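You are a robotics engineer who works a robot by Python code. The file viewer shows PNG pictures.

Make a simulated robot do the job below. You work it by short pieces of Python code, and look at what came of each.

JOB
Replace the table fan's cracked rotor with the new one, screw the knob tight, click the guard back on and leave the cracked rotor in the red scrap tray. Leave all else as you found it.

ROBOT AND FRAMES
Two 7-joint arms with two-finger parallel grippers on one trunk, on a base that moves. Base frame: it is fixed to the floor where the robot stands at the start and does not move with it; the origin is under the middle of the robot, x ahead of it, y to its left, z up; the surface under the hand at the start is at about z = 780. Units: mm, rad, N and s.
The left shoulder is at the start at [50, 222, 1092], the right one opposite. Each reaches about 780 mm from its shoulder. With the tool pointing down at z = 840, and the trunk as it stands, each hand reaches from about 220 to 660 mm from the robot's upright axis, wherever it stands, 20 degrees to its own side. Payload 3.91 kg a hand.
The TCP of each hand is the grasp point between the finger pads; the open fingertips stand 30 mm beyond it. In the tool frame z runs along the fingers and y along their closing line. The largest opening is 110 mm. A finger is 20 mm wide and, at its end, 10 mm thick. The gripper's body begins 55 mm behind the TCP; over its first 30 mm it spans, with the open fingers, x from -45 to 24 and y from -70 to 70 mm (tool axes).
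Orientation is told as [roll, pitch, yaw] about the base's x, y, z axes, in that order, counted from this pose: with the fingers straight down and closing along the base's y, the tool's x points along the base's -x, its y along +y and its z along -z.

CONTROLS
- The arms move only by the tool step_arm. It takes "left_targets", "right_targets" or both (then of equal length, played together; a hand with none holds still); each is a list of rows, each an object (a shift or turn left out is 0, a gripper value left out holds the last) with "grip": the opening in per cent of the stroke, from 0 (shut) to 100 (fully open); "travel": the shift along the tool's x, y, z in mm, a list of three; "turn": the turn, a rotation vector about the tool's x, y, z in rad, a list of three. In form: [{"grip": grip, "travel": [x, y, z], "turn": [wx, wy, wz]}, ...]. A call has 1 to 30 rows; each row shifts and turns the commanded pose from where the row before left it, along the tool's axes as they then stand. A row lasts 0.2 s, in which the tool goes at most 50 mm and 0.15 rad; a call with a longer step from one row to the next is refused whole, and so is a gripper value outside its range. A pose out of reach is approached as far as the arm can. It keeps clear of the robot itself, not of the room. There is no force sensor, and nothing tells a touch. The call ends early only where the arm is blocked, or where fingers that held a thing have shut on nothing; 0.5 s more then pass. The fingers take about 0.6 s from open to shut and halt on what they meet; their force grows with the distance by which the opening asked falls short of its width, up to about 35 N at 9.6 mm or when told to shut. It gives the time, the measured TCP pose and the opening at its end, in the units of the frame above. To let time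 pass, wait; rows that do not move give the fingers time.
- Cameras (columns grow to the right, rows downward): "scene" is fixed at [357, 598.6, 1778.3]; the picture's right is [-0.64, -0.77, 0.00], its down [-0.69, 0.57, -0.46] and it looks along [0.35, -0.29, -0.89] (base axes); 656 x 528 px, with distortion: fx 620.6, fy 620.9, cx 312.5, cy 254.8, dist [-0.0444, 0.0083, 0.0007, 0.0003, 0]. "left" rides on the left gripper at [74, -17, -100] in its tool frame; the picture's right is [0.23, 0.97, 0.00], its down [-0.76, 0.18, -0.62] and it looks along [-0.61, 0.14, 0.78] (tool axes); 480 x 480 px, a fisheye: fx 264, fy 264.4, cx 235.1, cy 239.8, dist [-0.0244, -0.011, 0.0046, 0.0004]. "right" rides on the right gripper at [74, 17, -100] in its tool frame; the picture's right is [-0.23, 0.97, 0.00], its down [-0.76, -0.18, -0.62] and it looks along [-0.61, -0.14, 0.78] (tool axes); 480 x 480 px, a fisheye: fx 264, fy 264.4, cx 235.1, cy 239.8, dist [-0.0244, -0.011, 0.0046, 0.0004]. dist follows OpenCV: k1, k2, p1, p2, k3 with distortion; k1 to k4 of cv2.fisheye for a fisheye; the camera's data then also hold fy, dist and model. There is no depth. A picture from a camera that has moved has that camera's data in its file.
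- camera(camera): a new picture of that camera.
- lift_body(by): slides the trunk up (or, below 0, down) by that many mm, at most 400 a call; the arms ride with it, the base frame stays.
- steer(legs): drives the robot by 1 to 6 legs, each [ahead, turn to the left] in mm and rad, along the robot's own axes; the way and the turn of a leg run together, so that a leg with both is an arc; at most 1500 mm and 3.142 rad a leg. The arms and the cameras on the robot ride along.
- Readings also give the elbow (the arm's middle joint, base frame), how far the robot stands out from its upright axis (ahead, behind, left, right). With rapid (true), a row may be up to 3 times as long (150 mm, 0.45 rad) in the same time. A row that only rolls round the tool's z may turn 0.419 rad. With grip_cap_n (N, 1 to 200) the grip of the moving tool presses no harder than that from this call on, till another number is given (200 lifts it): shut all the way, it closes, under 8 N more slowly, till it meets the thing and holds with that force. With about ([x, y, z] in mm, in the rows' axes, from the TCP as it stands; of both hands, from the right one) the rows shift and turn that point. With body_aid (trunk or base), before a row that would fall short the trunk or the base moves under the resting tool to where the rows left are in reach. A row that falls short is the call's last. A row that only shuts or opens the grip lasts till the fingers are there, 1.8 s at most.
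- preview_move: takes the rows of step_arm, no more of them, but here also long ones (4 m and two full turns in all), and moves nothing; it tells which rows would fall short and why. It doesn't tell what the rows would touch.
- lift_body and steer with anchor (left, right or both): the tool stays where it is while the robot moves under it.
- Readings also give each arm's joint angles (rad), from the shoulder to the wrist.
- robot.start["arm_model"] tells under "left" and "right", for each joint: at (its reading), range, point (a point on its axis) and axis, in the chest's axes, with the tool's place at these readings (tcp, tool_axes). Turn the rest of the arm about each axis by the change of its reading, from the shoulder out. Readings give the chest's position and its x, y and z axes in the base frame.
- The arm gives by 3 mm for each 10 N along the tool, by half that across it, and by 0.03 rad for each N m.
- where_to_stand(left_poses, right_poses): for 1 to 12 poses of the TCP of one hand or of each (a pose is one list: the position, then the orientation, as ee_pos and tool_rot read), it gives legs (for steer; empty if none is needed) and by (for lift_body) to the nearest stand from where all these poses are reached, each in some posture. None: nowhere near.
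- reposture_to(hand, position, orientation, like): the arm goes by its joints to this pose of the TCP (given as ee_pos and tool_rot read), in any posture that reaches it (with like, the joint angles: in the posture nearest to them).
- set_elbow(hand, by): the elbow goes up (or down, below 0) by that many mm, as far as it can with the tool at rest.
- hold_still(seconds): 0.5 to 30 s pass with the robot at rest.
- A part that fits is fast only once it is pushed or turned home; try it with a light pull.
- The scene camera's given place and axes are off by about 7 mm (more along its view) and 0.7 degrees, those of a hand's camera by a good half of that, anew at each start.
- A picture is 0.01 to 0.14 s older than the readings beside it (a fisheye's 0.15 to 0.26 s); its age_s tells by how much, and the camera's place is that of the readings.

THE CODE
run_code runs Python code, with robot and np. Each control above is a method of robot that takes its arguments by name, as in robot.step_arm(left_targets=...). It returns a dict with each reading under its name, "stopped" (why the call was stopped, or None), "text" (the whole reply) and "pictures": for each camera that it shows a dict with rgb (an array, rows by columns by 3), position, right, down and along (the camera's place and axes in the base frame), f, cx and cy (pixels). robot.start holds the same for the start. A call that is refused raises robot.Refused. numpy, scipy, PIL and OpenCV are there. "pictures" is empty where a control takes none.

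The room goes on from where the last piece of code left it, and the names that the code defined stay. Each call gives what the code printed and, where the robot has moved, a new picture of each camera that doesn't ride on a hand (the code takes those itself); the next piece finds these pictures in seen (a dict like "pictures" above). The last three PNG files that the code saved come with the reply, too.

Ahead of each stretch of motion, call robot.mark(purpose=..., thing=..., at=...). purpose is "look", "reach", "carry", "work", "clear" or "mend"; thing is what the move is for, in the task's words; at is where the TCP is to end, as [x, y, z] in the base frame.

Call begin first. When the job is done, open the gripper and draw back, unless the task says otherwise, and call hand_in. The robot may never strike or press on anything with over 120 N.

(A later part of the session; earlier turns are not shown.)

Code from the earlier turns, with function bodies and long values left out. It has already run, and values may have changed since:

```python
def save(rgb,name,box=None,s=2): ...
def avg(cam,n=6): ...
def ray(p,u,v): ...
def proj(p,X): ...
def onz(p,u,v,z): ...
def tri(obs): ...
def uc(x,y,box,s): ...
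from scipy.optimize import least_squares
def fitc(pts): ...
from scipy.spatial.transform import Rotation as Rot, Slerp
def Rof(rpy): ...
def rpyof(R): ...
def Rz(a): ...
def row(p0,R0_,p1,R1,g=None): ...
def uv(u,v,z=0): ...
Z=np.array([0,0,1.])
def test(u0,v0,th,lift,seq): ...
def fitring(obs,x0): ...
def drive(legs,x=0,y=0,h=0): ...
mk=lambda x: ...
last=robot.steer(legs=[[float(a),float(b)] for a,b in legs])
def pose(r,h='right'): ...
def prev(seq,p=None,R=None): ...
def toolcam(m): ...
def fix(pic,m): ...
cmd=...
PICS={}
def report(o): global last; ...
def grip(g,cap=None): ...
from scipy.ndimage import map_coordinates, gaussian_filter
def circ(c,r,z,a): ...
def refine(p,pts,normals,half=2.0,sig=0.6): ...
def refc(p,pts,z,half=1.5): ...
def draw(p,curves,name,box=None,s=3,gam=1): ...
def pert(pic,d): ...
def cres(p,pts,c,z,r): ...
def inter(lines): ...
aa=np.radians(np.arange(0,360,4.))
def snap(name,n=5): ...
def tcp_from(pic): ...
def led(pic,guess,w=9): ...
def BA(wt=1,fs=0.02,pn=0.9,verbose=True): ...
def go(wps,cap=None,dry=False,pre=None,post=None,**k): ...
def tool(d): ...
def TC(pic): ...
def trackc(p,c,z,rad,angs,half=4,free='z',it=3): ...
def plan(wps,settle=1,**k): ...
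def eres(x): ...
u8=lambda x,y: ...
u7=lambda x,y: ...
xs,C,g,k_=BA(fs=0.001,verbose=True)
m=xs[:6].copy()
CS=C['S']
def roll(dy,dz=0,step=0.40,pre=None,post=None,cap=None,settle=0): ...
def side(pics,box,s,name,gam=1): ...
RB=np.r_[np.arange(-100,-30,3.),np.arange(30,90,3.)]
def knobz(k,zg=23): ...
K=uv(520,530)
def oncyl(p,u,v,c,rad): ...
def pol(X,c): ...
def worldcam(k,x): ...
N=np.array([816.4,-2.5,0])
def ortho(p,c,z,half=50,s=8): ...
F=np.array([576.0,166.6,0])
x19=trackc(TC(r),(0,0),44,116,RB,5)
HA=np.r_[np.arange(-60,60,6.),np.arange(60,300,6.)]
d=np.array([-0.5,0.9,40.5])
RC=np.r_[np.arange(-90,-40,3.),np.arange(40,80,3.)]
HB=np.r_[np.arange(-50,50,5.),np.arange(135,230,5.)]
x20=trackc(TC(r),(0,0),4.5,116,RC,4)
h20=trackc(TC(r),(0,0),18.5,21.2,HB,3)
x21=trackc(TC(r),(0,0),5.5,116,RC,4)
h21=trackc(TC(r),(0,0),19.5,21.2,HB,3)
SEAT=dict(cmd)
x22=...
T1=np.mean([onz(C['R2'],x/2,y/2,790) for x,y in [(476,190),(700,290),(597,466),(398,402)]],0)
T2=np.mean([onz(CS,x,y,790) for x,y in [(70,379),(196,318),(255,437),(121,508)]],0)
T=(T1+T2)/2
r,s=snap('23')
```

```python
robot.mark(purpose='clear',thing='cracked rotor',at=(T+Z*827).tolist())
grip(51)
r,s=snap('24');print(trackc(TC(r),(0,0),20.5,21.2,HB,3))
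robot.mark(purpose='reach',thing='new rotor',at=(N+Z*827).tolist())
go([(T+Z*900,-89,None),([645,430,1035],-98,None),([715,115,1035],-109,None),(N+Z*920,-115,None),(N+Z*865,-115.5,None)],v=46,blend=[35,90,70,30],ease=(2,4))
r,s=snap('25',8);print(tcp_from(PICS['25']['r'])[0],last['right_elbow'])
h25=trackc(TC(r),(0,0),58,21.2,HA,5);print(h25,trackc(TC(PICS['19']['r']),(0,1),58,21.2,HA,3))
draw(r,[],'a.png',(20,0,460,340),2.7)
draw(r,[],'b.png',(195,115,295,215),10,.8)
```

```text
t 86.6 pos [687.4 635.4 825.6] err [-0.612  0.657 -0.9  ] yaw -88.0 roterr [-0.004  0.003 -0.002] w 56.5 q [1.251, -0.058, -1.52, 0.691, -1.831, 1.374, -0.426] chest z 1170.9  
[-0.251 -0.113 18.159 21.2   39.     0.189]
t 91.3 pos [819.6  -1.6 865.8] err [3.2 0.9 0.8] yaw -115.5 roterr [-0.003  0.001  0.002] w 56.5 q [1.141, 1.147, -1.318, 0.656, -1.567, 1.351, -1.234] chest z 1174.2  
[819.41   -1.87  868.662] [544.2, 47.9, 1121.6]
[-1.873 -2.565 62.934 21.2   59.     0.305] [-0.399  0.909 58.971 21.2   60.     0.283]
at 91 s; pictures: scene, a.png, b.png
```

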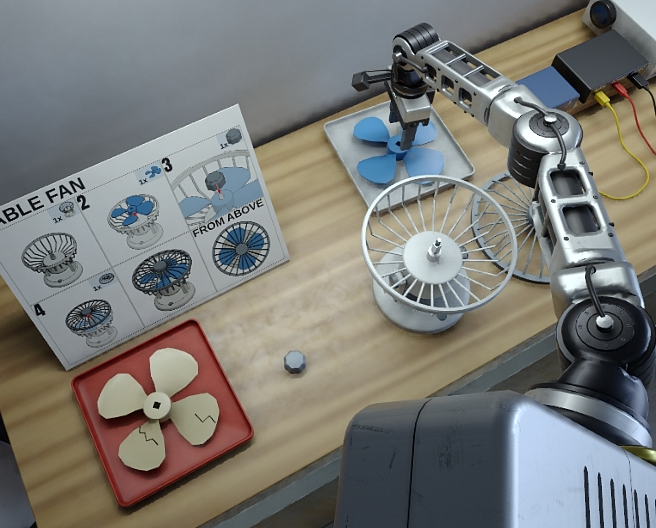

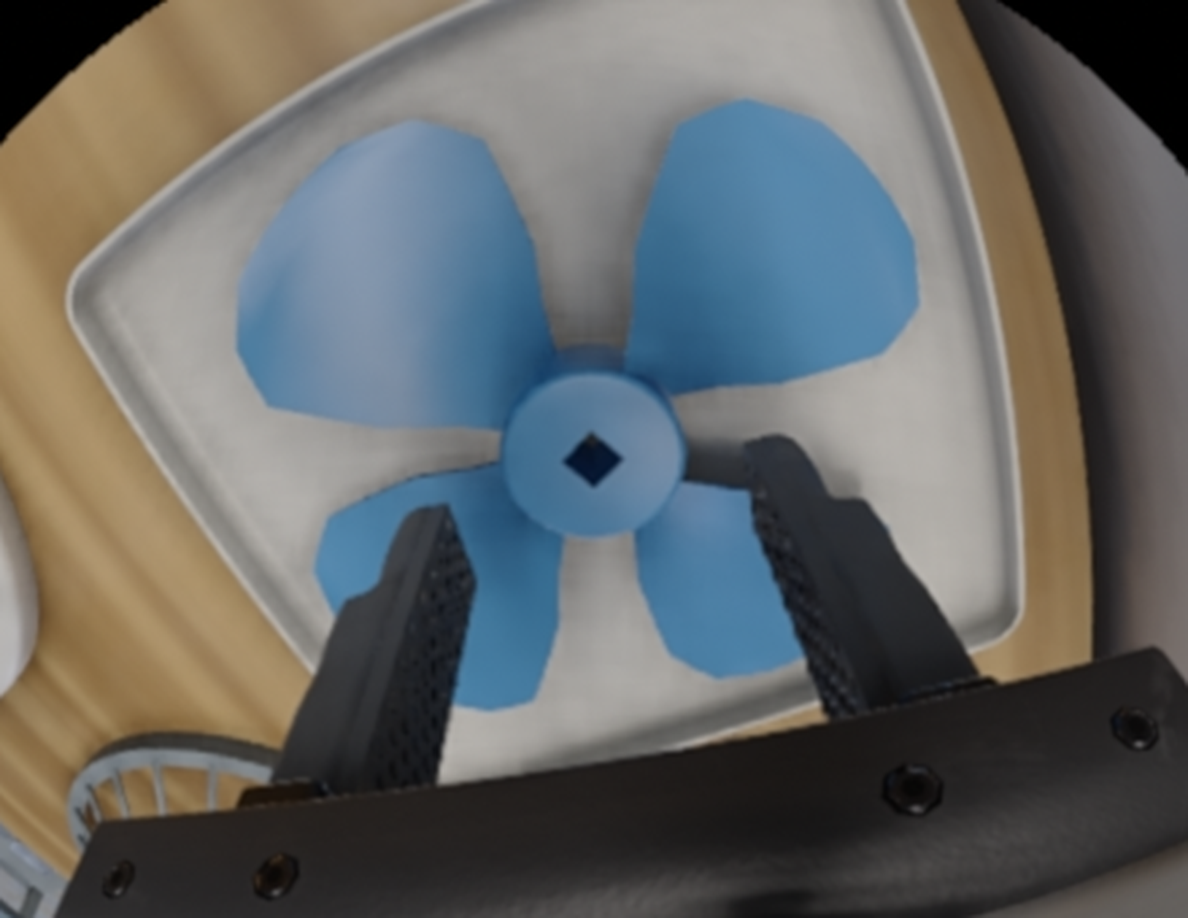

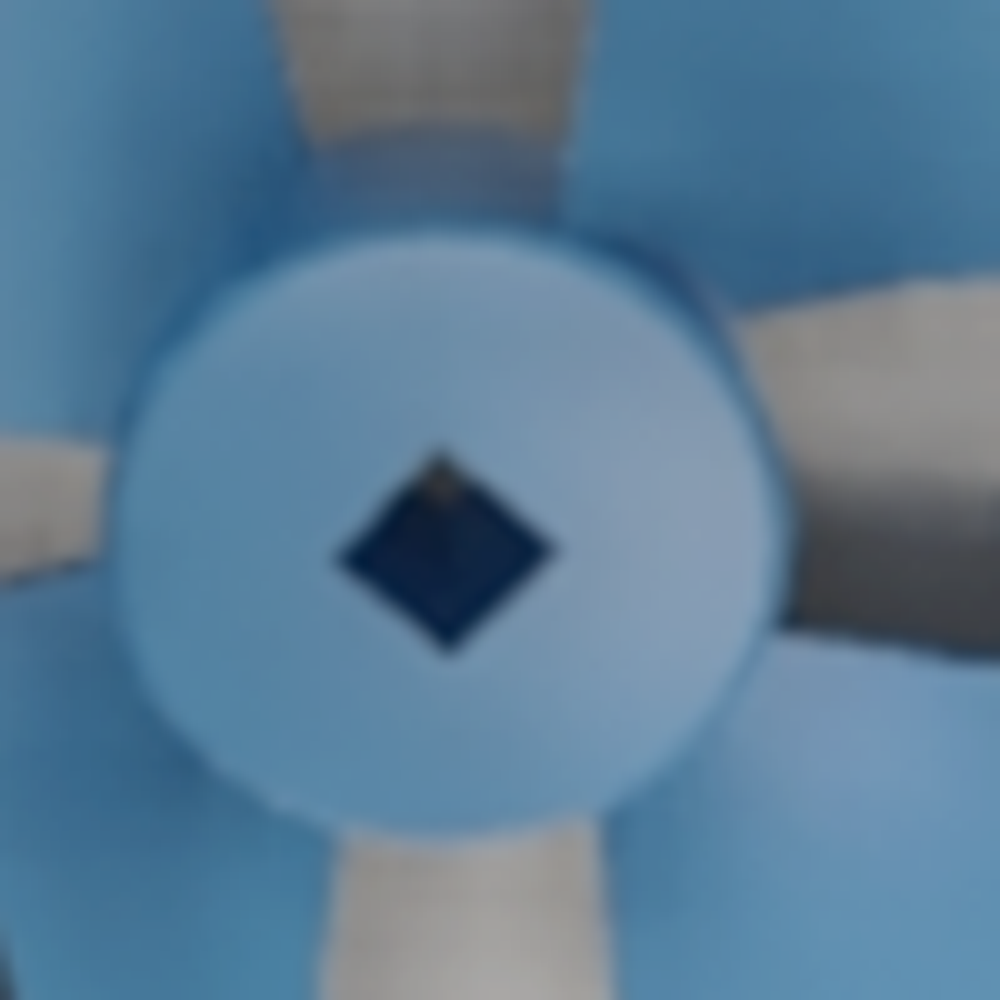

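```python
OB={'23':{(0,'a'):(731,104),(0,'b'):(821,76),(0,'c'):(916,116),(0,'d'):(1011,275),(0,'e'):(1011,353),(0,'f'):(962,411),
 (-1,'a'):(196,467),(-1,'b'):(157,390),(-1,'c'):(158,302),(-1,'d'):(283,130),(-1,'e'):(377,93),(-1,'f'):(472,119),(2,'e'):(265,645),(2,'f'):(277,591),(1,'a'):(956,622),(1,'b'):(959,660),
 (0,'h'):(604,509),(1,'h'):(643,542),(2,'h'):(605,576),(-1,'h'):(566,544)},
'25':{(0,'a'):(677,127),(0,'b'):(746,99),(0,'c'):(823,122),(0,'d'):(913,240),(0,'e'):(920,305),(0,'f'):(884,353),
 (-1,'a'):(268,406),(-1,'b'):(237,351),(-1,'c'):(240,285),(-1,'d'):(341,148),(-1,'e'):(414,121),(-1,'f'):(485,140),(2,'a'):(537,699),(2,'b'):(492,711),(2,'e'):(316,565),(2,'f'):(329,521),(1,'e'):(719,679),(1,'f'):(669,655),
 (0,'h'):(591.3,430.7),(1,'h'):(623.7,458.5),(2,'h'):(593.7,489),(-1,'h'):(562,460.9)}}
tc=toolcam(m);keys='abcdefh'
def rpt(Vx,i,k,ps): return ps[:3]+Rot.from_rotvec(ps[3:]).as_matrix()@Rz(i*np.pi/2)@Vx[keys.index(k)]
V0=np.array([onz(tc,*u8(*OB['23'][(0,k)]),19.7 if k=='h' else 32)-[0,0,19.7] for k in keys])
def rres(x):
    Vx=x[:21].reshape(7,3);ps={'23':np.r_[x[21:23],19.7,x[23:25],0],'25':x[25:31]}
    return np.r_[np.concatenate([proj(tc,rpt(Vx,i,k,ps[n]))[0]-u8(*q) for n in OB for (i,k),q in OB[n].items()]),Vx[6,2]*10]
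s_=least_squares(rres,np.r_[V0.ravel(),0,0,0,0,-1,-2,60,0,0,0]);VR=s_.x[:21].reshape(7,3);print(VR,s_.x[21:25],s_.x[25:],np.std(s_.fun))
ps25=s_.x[25:]
```

```text
[[71.585 35.655  2.189]
 [76.035 52.31   6.692]
 [68.44  68.364  7.158]
 [36.686 89.853 15.83 ]
 [18.831 90.424 18.359]
 [ 5.316 79.774 20.699]
 [ 6.977  1.432 -0.   ]] [-0.364 -0.149 -0.005  0.008] [-1.642 -1.955 61.78  -0.007  0.012 -0.024] 0.48782714366256913
at 91 s; pictures: none, as the robot has not moved
```

```python
d=np.array([-1.0,-1.9,42.0])
robot.mark(purpose='reach',thing='new rotor',at=tool(d).tolist())
go([(tool(d*[1,1,.55]),-114.1,None),(tool(d),-114.1,None)],v=15,blend=10,ease=(1,2))
r,s=snap('26',8);print(trackc(TC(r),(0,0),20,21.2,HB,4))
def hole(p,z,c0=None):
    # centre and turn of the square bore in the tool frame
    t=TC(p);im=p['rgb'].astype(float).mean(2)
    if c0 is None:
        sub=gaussian_filter(im,4)[185:218,228:262];j,i=np.unravel_index(sub.argmin(),sub.shape);c0=onz(t,228+i,185+j,z)[:2]
    x=np.r_[c0,np.radians(11.6+45),5.0]
    for it in range(3):
        obs=[]
        for k in range(4):
            a=x[2]+k*np.pi/2;n=np.array([np.cos(a),np.sin(a),0]);tt=np.array([-n[1],n[0],0])
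            W=np.r_[x[:2],z]+n*x[3]+np.outer(np.linspace(-3.3,3.3,12),tt);q=proj(t,W);dq=proj(t,W+tt*.1)-q;dq/=np.linalg.norm(dq,axis=1)[:,None]
            obs.append(np.array([onz(t,u,v,z)[:2] for u,v in refine(t,q,np.c_[dq[:,1],-dq[:,0]],3 if it==0 else 1.5)]))
        x=least_squares(lambda x:np.concatenate([(o-x[:2])@[np.cos(x[2]+k*np.pi/2),np.sin(x[2]+k*np.pi/2)]-x[3] for k,o in enumerate(obs)]),x,loss='cauchy',f_scale=.2).x
    return np.r_[x[:2],np.degrees(x[2])-45,x[3]]
print(hole(PICS['23']['r'],19.7),hole(r,19.7))
draw(TC(r),[[rpt(VR,i,k,np.r_[s_.x[21:23],19.7,s_.x[23:25],0]) for i in range(4) for k in keys]],'a.png',(20,0,460,340),2.7)
```

```text
t 92.6 pos [816.1  -2.6 824.4] err [ 1.845 -0.015  1.4  ] yaw -114.1 roterr [-0.001  0.001 -0.003] w 56.5 q [1.056, 1.08, -1.311, 0.55, -1.525, 1.267, -1.304] chest z 1174.3  
[-1.306 -0.306 20.385 21.2   35.     0.206]
[-0.637 -0.087 11.372  5.022] [-1.358  0.308 10.943  5.137]
at 93 s; pictures: scene, a.png
```

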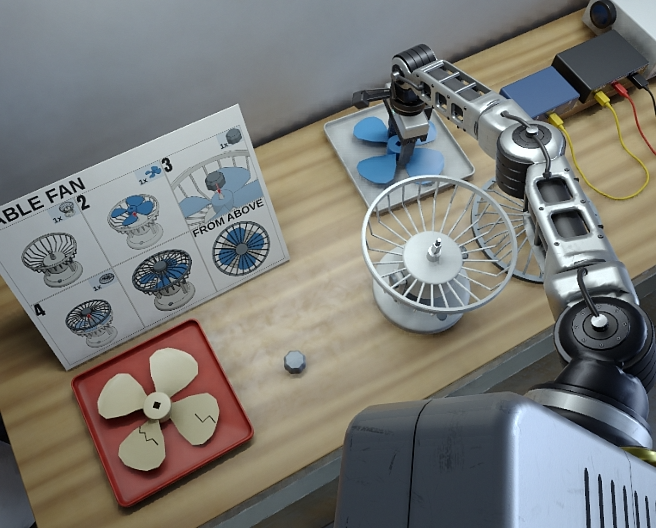

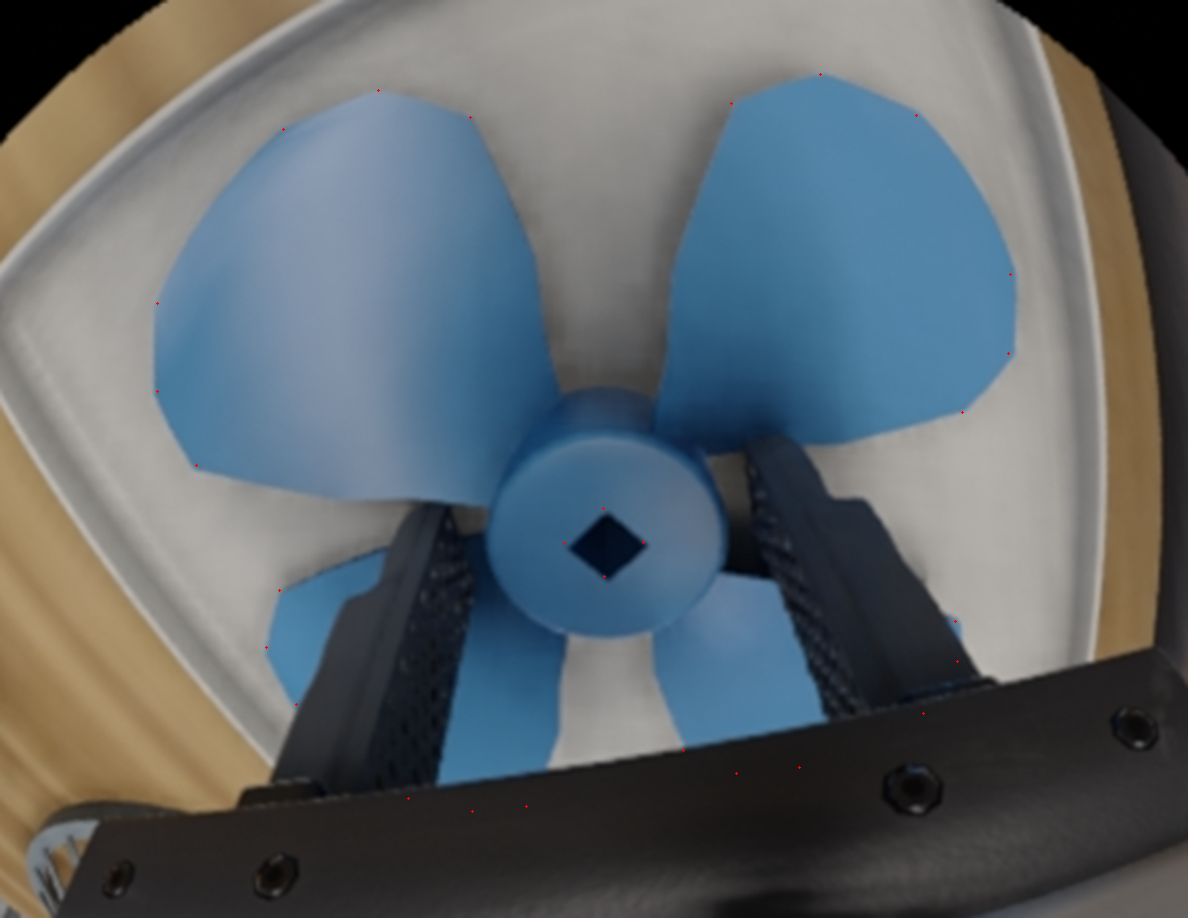

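```python
grip(0);assert 40<last['right_grip_width']<44
Fs=np.r_[SEAT['p'][:2],0]
robot.mark(purpose='carry',thing='new rotor',at=(Fs+Z*965).tolist())
go([(cmd['p']+np.array([-2,1,55]),None,None),([785,20,1050],-88,None),(Fs+Z*1048,-52,None),(Fs+Z*1013,-49.5,None)],v=40,blend=[20,55,25],ease=(2.5,5),settle=2)
r,s=snap('27',8);print(tcp_from(PICS['27']['r'])[0])
x27=trackc(TC(r),(0,0),53,116,RB,5);print('ring',x27,'ref',x21,x22,x19);print('hub',trackc(TC(r),(0,0),20,21.2,HB,4),hole(r,19.7),hole(PICS['23']['r'],19.7))
REF=[[rpt(VR,i,k,np.r_[s_.x[21:23],19.7,s_.x[23:25],0]) for i in range(4) for k in keys]]
draw(TC(r),REF+[circ(x27,116,x27[2],aa)],'a.png',(20,0,460,340),2.7)
```

```text
t 93.7 pos [816.3  -2.5 824.3] err [2.045 0.085 1.3  ] yaw -114.1 roterr [-0.003 -0.001 -0.001] w 43.0 q [1.056, 1.079, -1.309, 0.546, -1.525, 1.267, -1.309] chest z 1173.2  
t 97.6 pos [ 578.7  165.9 1014.7] err [ 1.691 -0.904  1.7  ] yaw -49.5 roterr [-0.003  0.003 -0.   ] w 43.0 q [1.433, 1.806, -1.325, 2.316, -1.471, 1.634, -1.351] chest z 1172.7  
[ 578.737  166.173 1016.08 ]
ring [  1.91   -1.06   54.131 116.     42.      0.082] ref [ -0.558  -0.108   5.774 116.     30.      0.109] [ -0.471   0.182  22.492 116.     40.      0.119] [ -0.71    0.995  45.016 116.     41.      0.106]
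hub [-0.172 -0.09  17.917 21.2   37.     0.333] [-1.636 -0.277  5.762  5.088] [-0.637 -0.087 11.372  5.022]
at 98 s; pictures: scene, a.png
```

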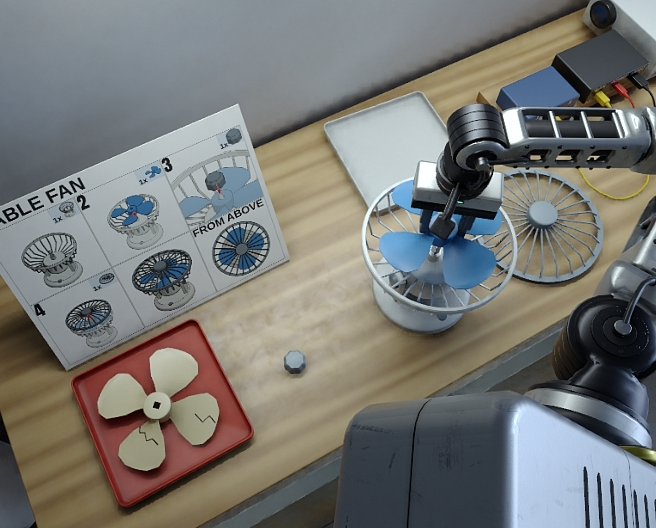

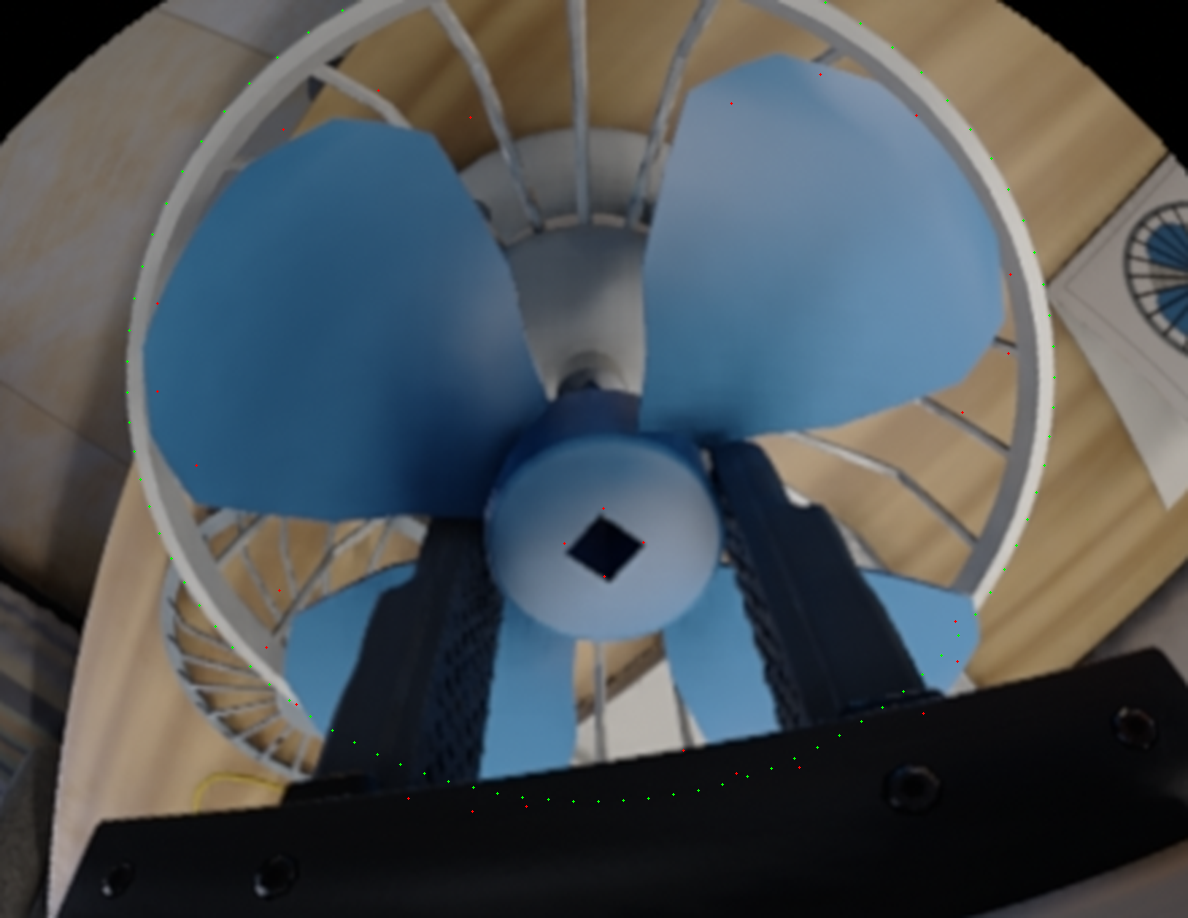

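```python
O27={(0,'a'):(686,92),(0,'b'):(777,54),(0,'c'):(875,81),(0,'d'):(996,232),(0,'e'):(1004,312),(0,'f'):(964,380),(-1,'a'):(196,502),(-1,'b'):(149,430),(-1,'c'):(143,345),(-1,'d'):(249,167),(-1,'e'):(337,120),(-1,'f'):(432,133),(2,'e'):(283,672),(2,'f'):(290,617),(1,'a'):(975,597),(1,'b'):(979,637),(0,'h'):(601,514),(1,'h'):(645,544),(2,'h'):(609,583),(-1,'h'):(565,552)}
f_=least_squares(lambda ps:np.concatenate([proj(tc,rpt(VR,i,k,ps))[0]-u8(*q) for (i,k),q in O27.items()]),[0,0,18,0,0,-.1]);ps27=f_.x;print(ps27,np.std(f_.fun),'ref',s_.x[21:25])
print(hole(r,ps27[2]))
def spokes(k,x):
    t=TC(PICS[k]['r']);im=t['rgb'].astype(float);a=np.radians(np.arange(-80,80,.1))
    q=proj(t,circ(x,111,x[2]+13,a));v=map_coordinates(im[...,2]/(im[...,0]+1),[q[:,1],q[:,0]],order=1);return a,v
for k,x in (('19',x19),('22',x22),('27',x27)):
    t=TC(PICS[k]['r']);im=t['rgb'].astype(float);rowv=(im[8:14,225:250,2]/im[8:14,225:250,0]).mean(0);w_=np.clip(rowv-(rowv.max()+rowv.min())/2,0,None);u=225+(w_*np.arange(25)).sum()/w_.sum()
    print(k,'spoke',pol(onz(t,u,10.5,x[2]+30),x[:3]))
draw(s,[],'b.png',(400,200,480,280),12,.8)
draw(TC(r),[[[x27[0],x27[1],x27[2]+z] for z in (0,15,41,55)]],'a.png',(195,105,295,205),10,.7)
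```

```text
[-0.185  0.017 18.15  -0.001  0.003 -0.093] 0.7837045222650192 ref [-0.364 -0.149 -0.005  0.008]
[-0.745 -0.119  5.791  5.019]
19 spoke [101.579  11.077  75.016]
22 spoke [96.521 10.852 52.492]
27 spoke [101.534  11.023  84.131]
at 98 s; pictures: b.png, a.png
```

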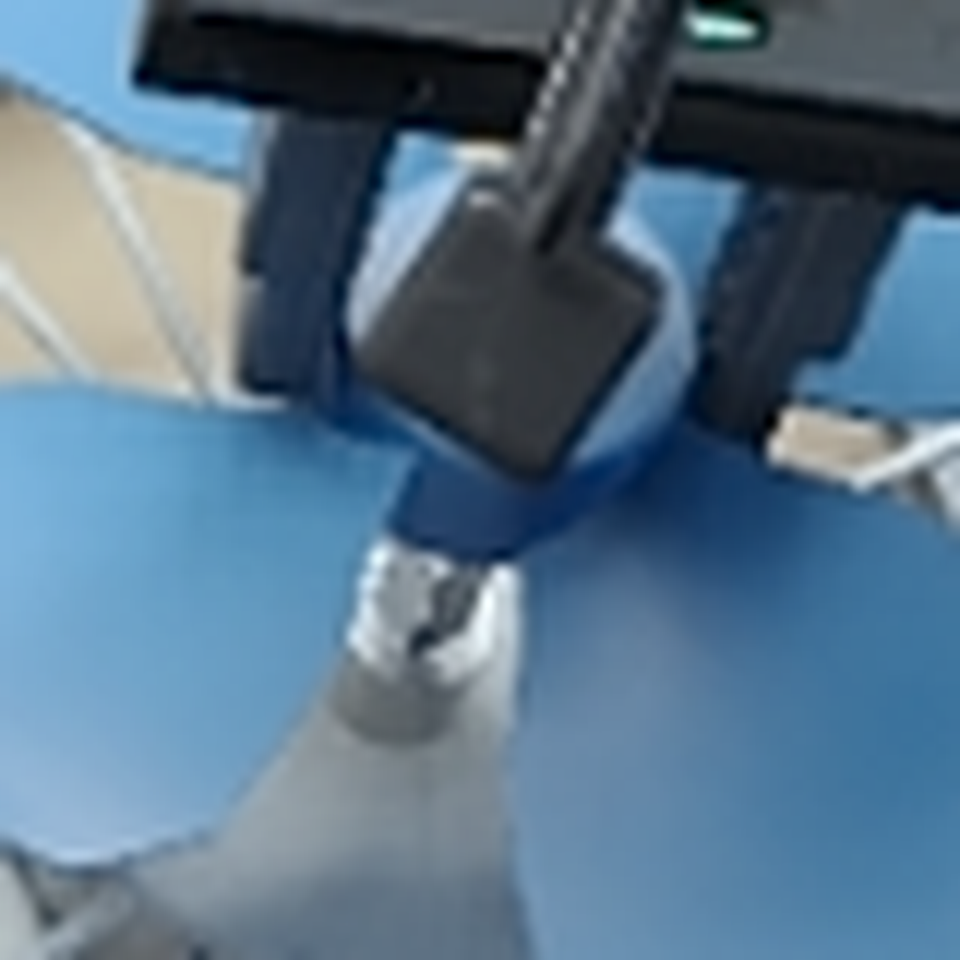

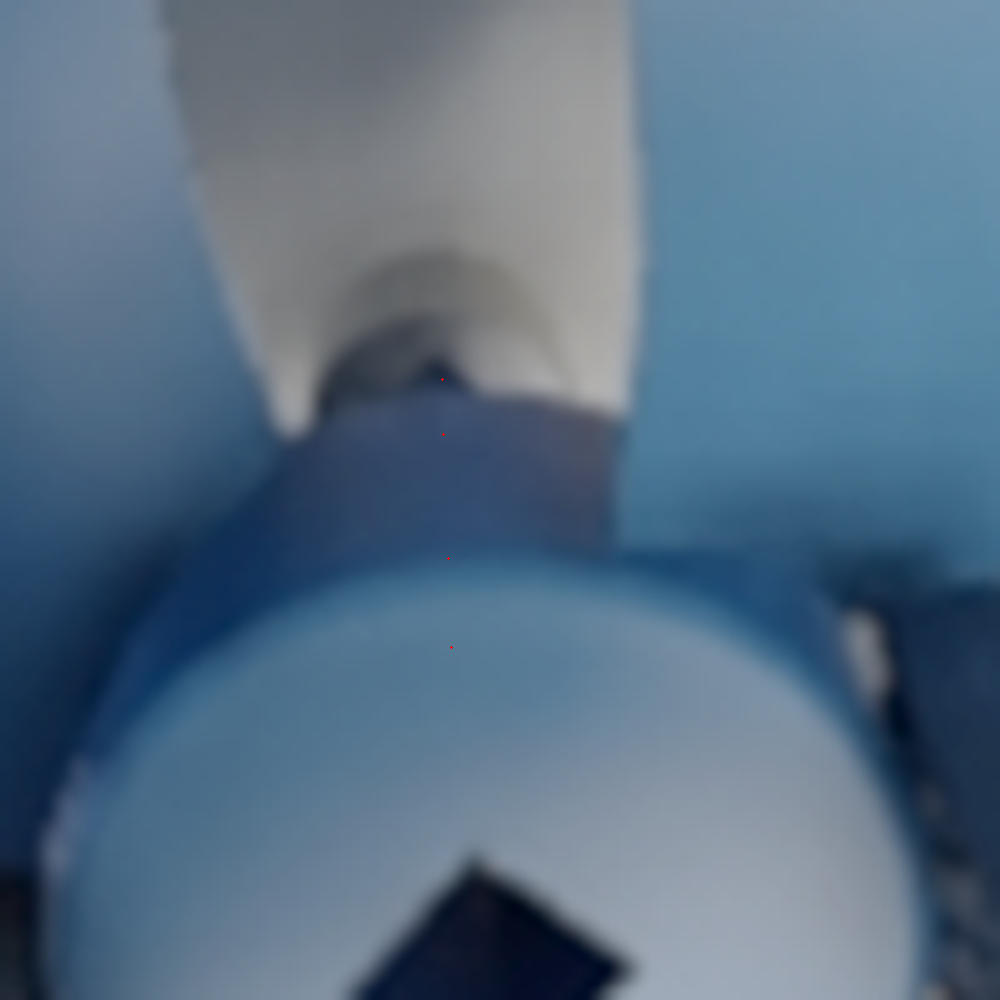

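```python
robot.mark(purpose='carry',thing='new rotor',at=(Fs+Z*964).tolist())
go([(tool([2.5,-0.95,7]),-54.95,None)],v=6,ease=(1,1),settle=2)
r,s=snap('28',8)
x28=trackc(TC(r),(0,0),47,116,RB,3);print('ring',x28,hole(r,ps27[2]))
```

```text
t 98.7 pos [ 575.4  166.1 1006.9] err [ 0.737 -1.988  0.9  ] yaw -55.0 roterr [-0.001  0.002 -0.002] w 43.0 q [1.415, 1.813, -1.337, 2.33, -1.485, 1.609, -1.248] chest z 1173.2  
ring [ -1.269   0.674  46.714 116.     42.      0.103] [-0.746 -0.115  6.012  5.028]
at 99 s; pictures: scene
```

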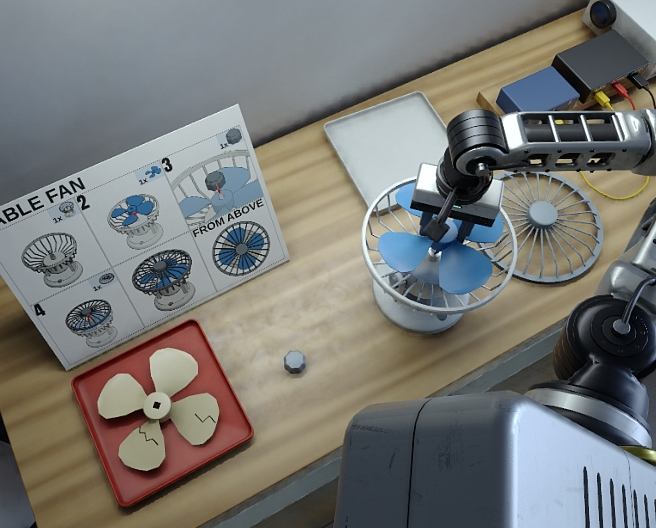

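```python
go([(tool([-0.5,0.6,11]),None,None)],v=5,ease=(1,1),settle=1)
r,s=snap('29',8)
x29=trackc(TC(r),(-.5,0),36,116,RB,3);print('ring',x29,hole(r,ps27[2]))
```

```text
t 99.8 pos [577.1 166.6 995.3] err [ 1.659 -1.424  0.3  ] yaw -55.0 roterr [-0.005  0.004 -0.002] w 43.0 q [1.391, 1.806, -1.363, 2.332, -1.517, 1.573, -1.243] chest z 1173.2  
ring [ -2.075  -0.189  36.186 116.     42.      0.1  ] [-0.743 -0.11   5.894  5.015]
at 100 s; pictures: scene
```

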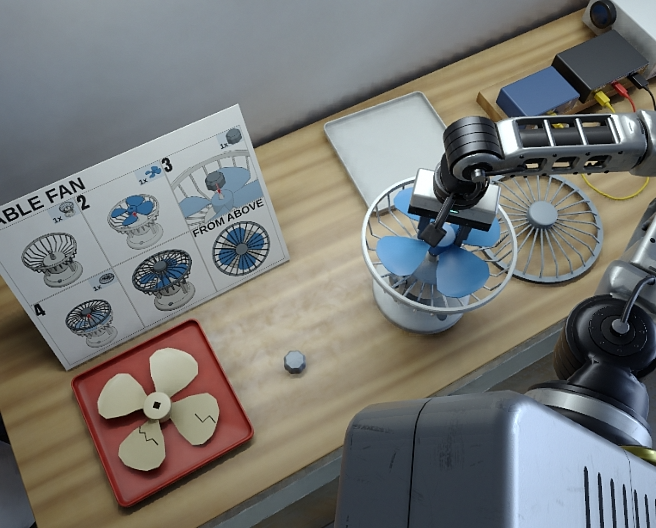

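```python
go([(tool([-1.4,0,1.5]),None,None),(tool([-1.4,0,11]),None,None)],v=3,blend=1,ease=(1,1),settle=1)
r,s=snap('30',8)
x30=trackc(TC(r),(-.5,0),last['right_ee_pos'][2]-959.8,116,RB,4);print('ring',x30,hole(r,ps27[2],[-.7,0]))
draw(TC(r),[],'a.png',(20,0,460,340),2.7)
```

```text
t 101.1 pos [577.8 166.  983.9] err [ 1.555 -0.877 -0.1  ] yaw -55.0 roterr [-0.002  0.001  0.   ] w 43.0 q [1.368, 1.81, -1.389, 2.327, -1.545, 1.531, -1.251] chest z 1173.2  
ring [ -0.008  -1.533  25.103 116.     41.      0.107] [-0.689 -0.145  5.306  5.049]
at 101 s; pictures: scene, a.png
```

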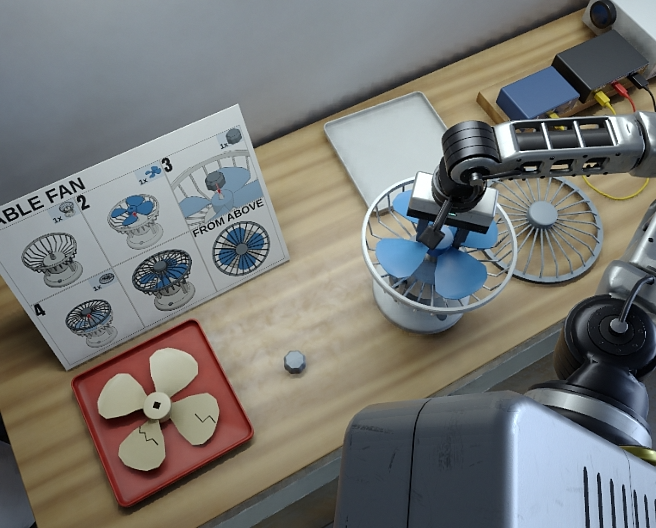

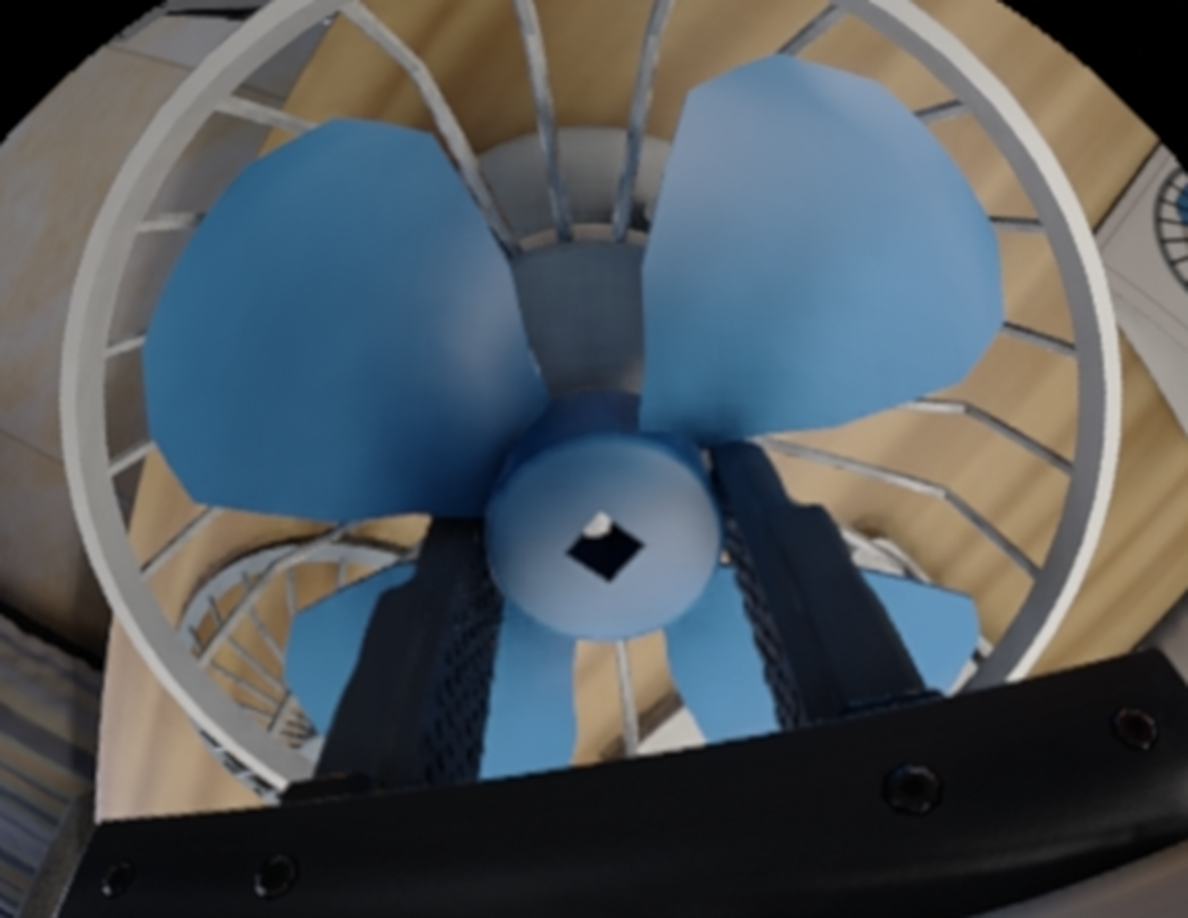

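```python
robot.mark(purpose='work',thing='new rotor',at=(Fs+Z*963).tolist())
go([(tool([0.5,-1.2,4]),None,None),(tool([0.5,-1.2,25]),None,None)],v=6,blend=2,ease=(1,2),settle=1)
r,s=snap('31',8)
x31=trackc(TC(r),(-.5,0),last['right_ee_pos'][2]-959.8,116,RC,4);h31=trackc(TC(r),(0,0),18,21.2,HB,3);print('ring',x31,'hub',h31,h31[2]-x31[2],'ref',h21[2]-x21[2])
draw(TC(r),[],'a.png',(20,0,460,340),2.7)
side([PICS['21']['r'],r],(190,135,300,245),7,'b.png',.8)
```

```text
t 102.6 pos [575.2 166.8 963.8] err [0.224 0.202 4.8  ] yaw -55.0 roterr [-0.003 -0.006 -0.002] w 43.0 q [1.323, 1.813, -1.438, 2.334, -1.606, 1.454, -1.246] chest z 1173.7  
ring [ -0.949  -0.087   3.547 116.     29.      0.102] hub [ 0.051  0.564 17.48  21.2   33.     0.284] 13.93334750616229 ref 13.950519829231336
at 103 s; pictures: scene, a.png, b.png
```

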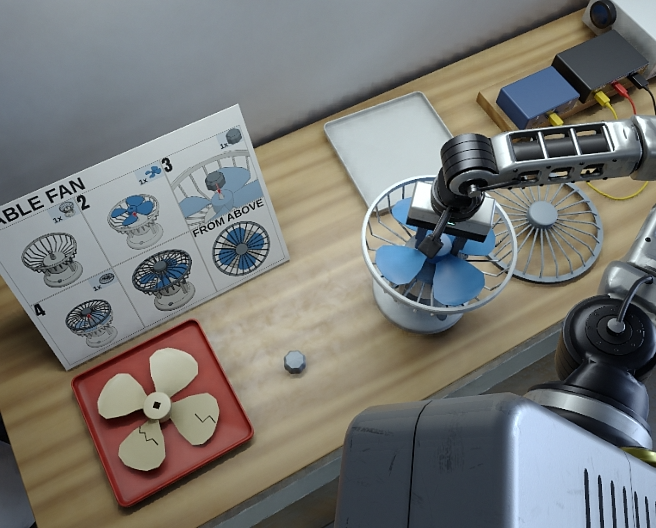

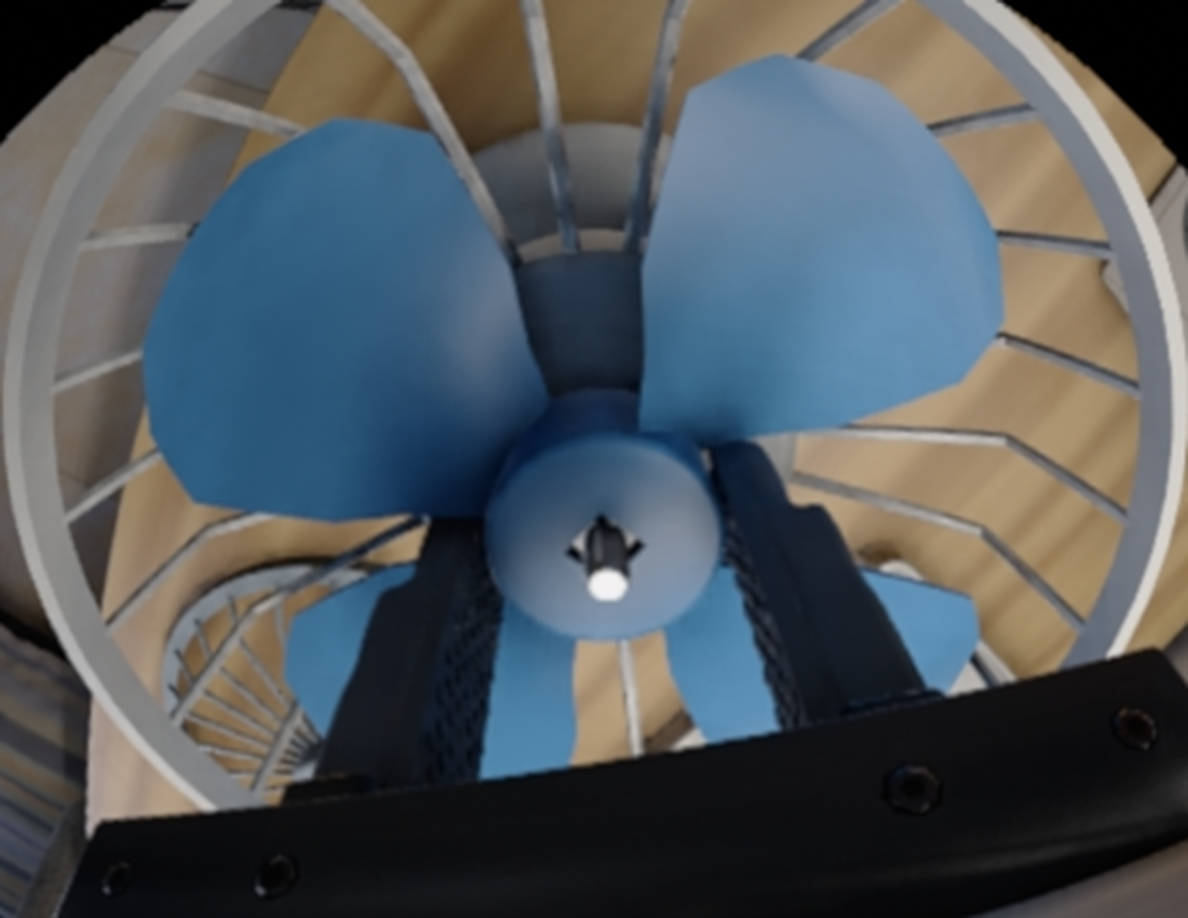

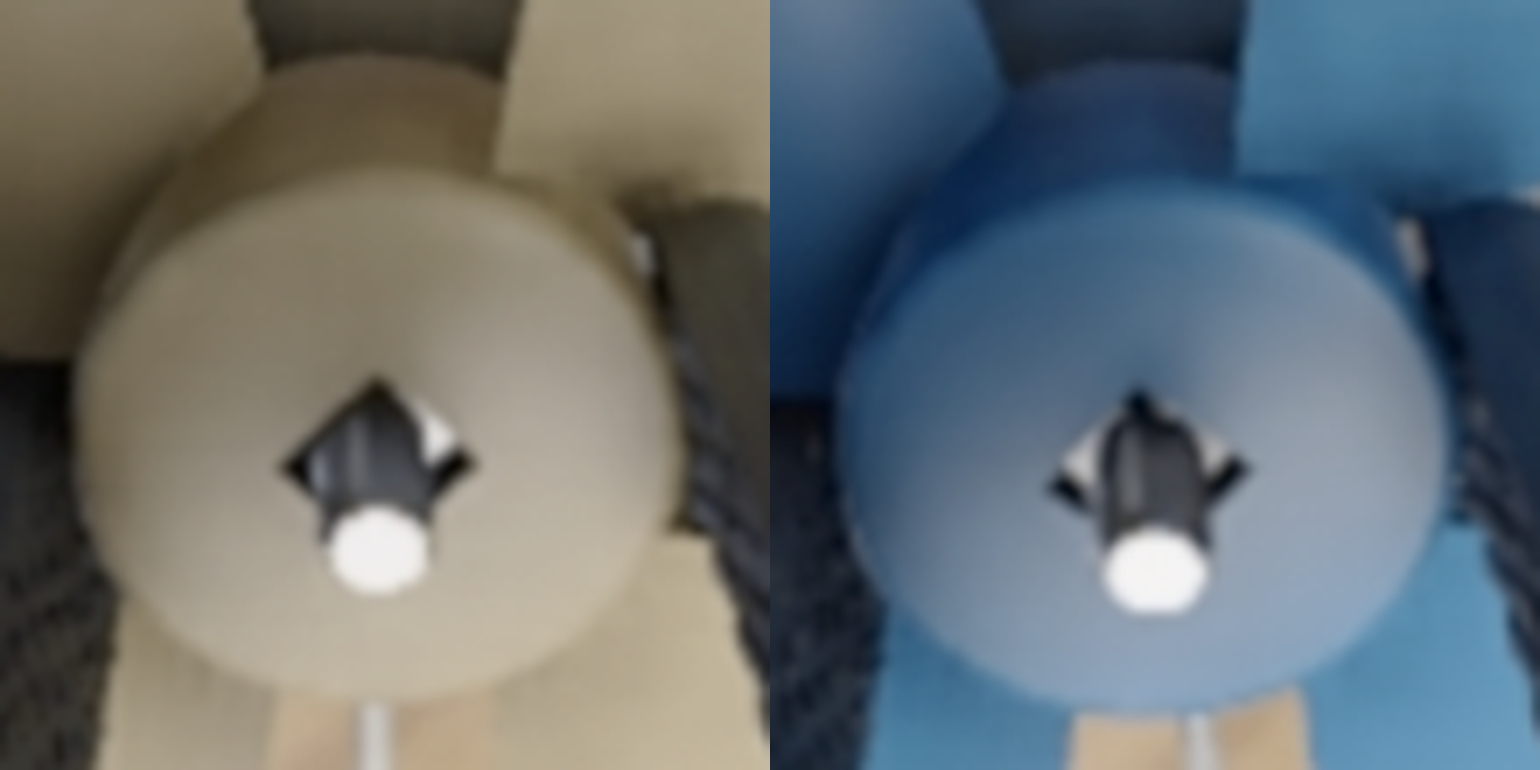

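```python
robot.mark(purpose='work',thing='new rotor',at=(cmd['p']+Z*7.5).tolist())
go([(cmd['p']+Z*7.5,None,None)],v=5,ease=(.5,.5),settle=1)
r,s=snap('32',8)
x32=trackc(TC(r),(-.5,0),last['right_ee_pos'][2]-959.8,116,RC,4);h32=trackc(TC(r),(0,0),18,21.2,HB,3);print('ring',x32,'hub',h32,h32[2]-x32[2],'ref',h21[2]-x21[2])
side([PICS['31']['r'],r],(190,135,300,245),7,'b.png',.8)
```

```text
t 103.5 pos [575.  166.9 965.1] err [ 0.024  0.302 -1.4  ] yaw -55.0 roterr [-0.004 -0.    -0.003] w 43.0 q [1.325, 1.813, -1.429, 2.335, -1.599, 1.463, -1.244] chest z 1172.7  
ring [ -0.851   0.362   3.775 116.     29.      0.139] hub [-0.929 -0.433 19.    21.2   36.     0.4  ] 15.224926709994865 ref 13.950519829231336
at 104 s; pictures: scene, b.png
```

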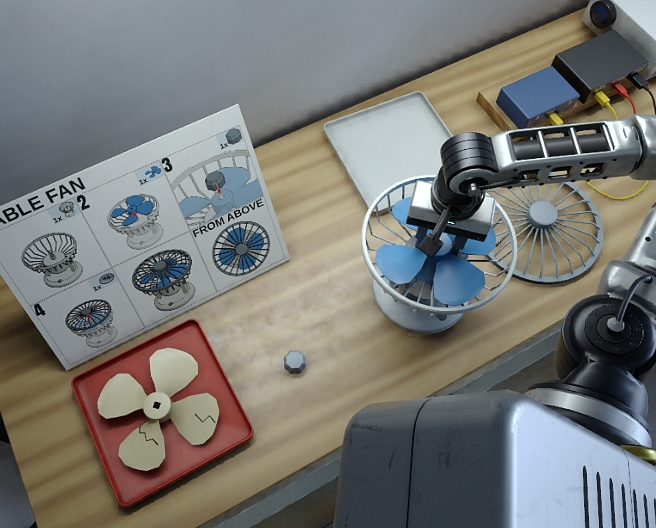

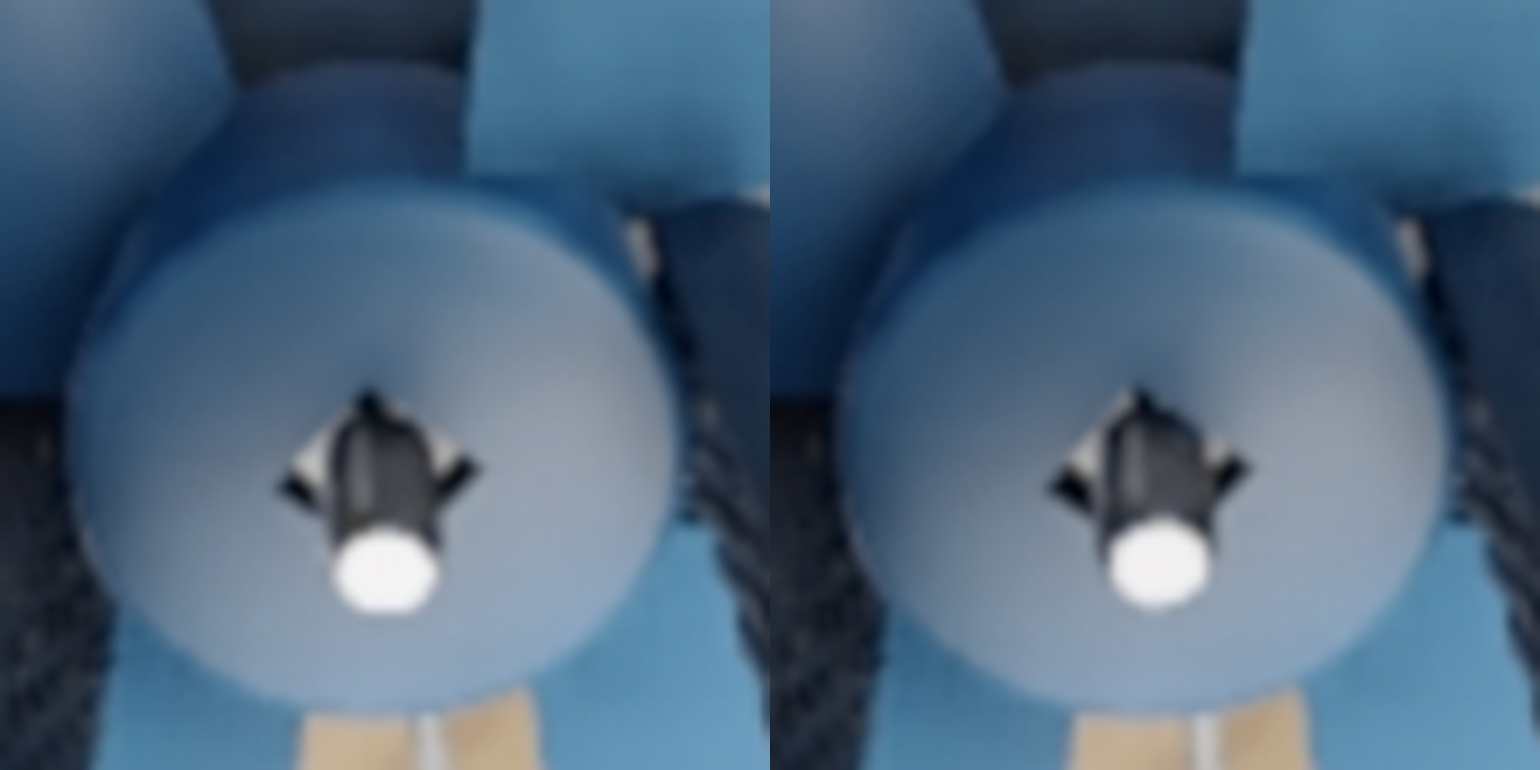

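```python
robot.mark(purpose='clear',thing='new rotor',at=cmd['p'].tolist())
grip(51)
r,s=snap('33',8);side([PICS['21']['r'],r],(190,135,300,245),7,'a.png',.8)
print(trackc(TC(r),(-.5,0),last['right_ee_pos'][2]-959.8,116,RC,4))
robot.mark(purpose='reach',thing='knob',at=(K+Z*813).tolist())
go([(np.r_[cmd['p'][:2],1035],-48,None),(K+Z*1035,-5,None),(K+Z*870,10,None),(K+Z*813,10,None)],v=42,blend=[28,70,15],ease=(2.5,4))
r,s=snap('34',8);print(last['right_elbow'])
side([PICS['18']['r'],r],(180,125,310,250),6,'b.png',.7)
```

```text
t 104.1 pos [574.2 167.2 966.5] err [-0.776  0.602  0.   ] yaw -55.0 roterr [-0.004 -0.    -0.003] w 56.6 q [1.326, 1.813, -1.428, 2.339, -1.597, 1.466, -1.243] chest z 1172.8  
[ -2.06    0.664   6.145 116.     31.      0.105]
t 107.6 pos [610.6 422.2 812.4] err [-0.239  0.092 -0.6  ] yaw 10.0 roterr [-0.003  0.007 -0.002] w 56.6 q [1.131, 0.764, -1.597, 1.841, -1.967, 1.347, -1.778] chest z 1172.9  
[583.0, 145.4, 1073.4]
at 108 s; pictures: scene, a.png, b.png
```

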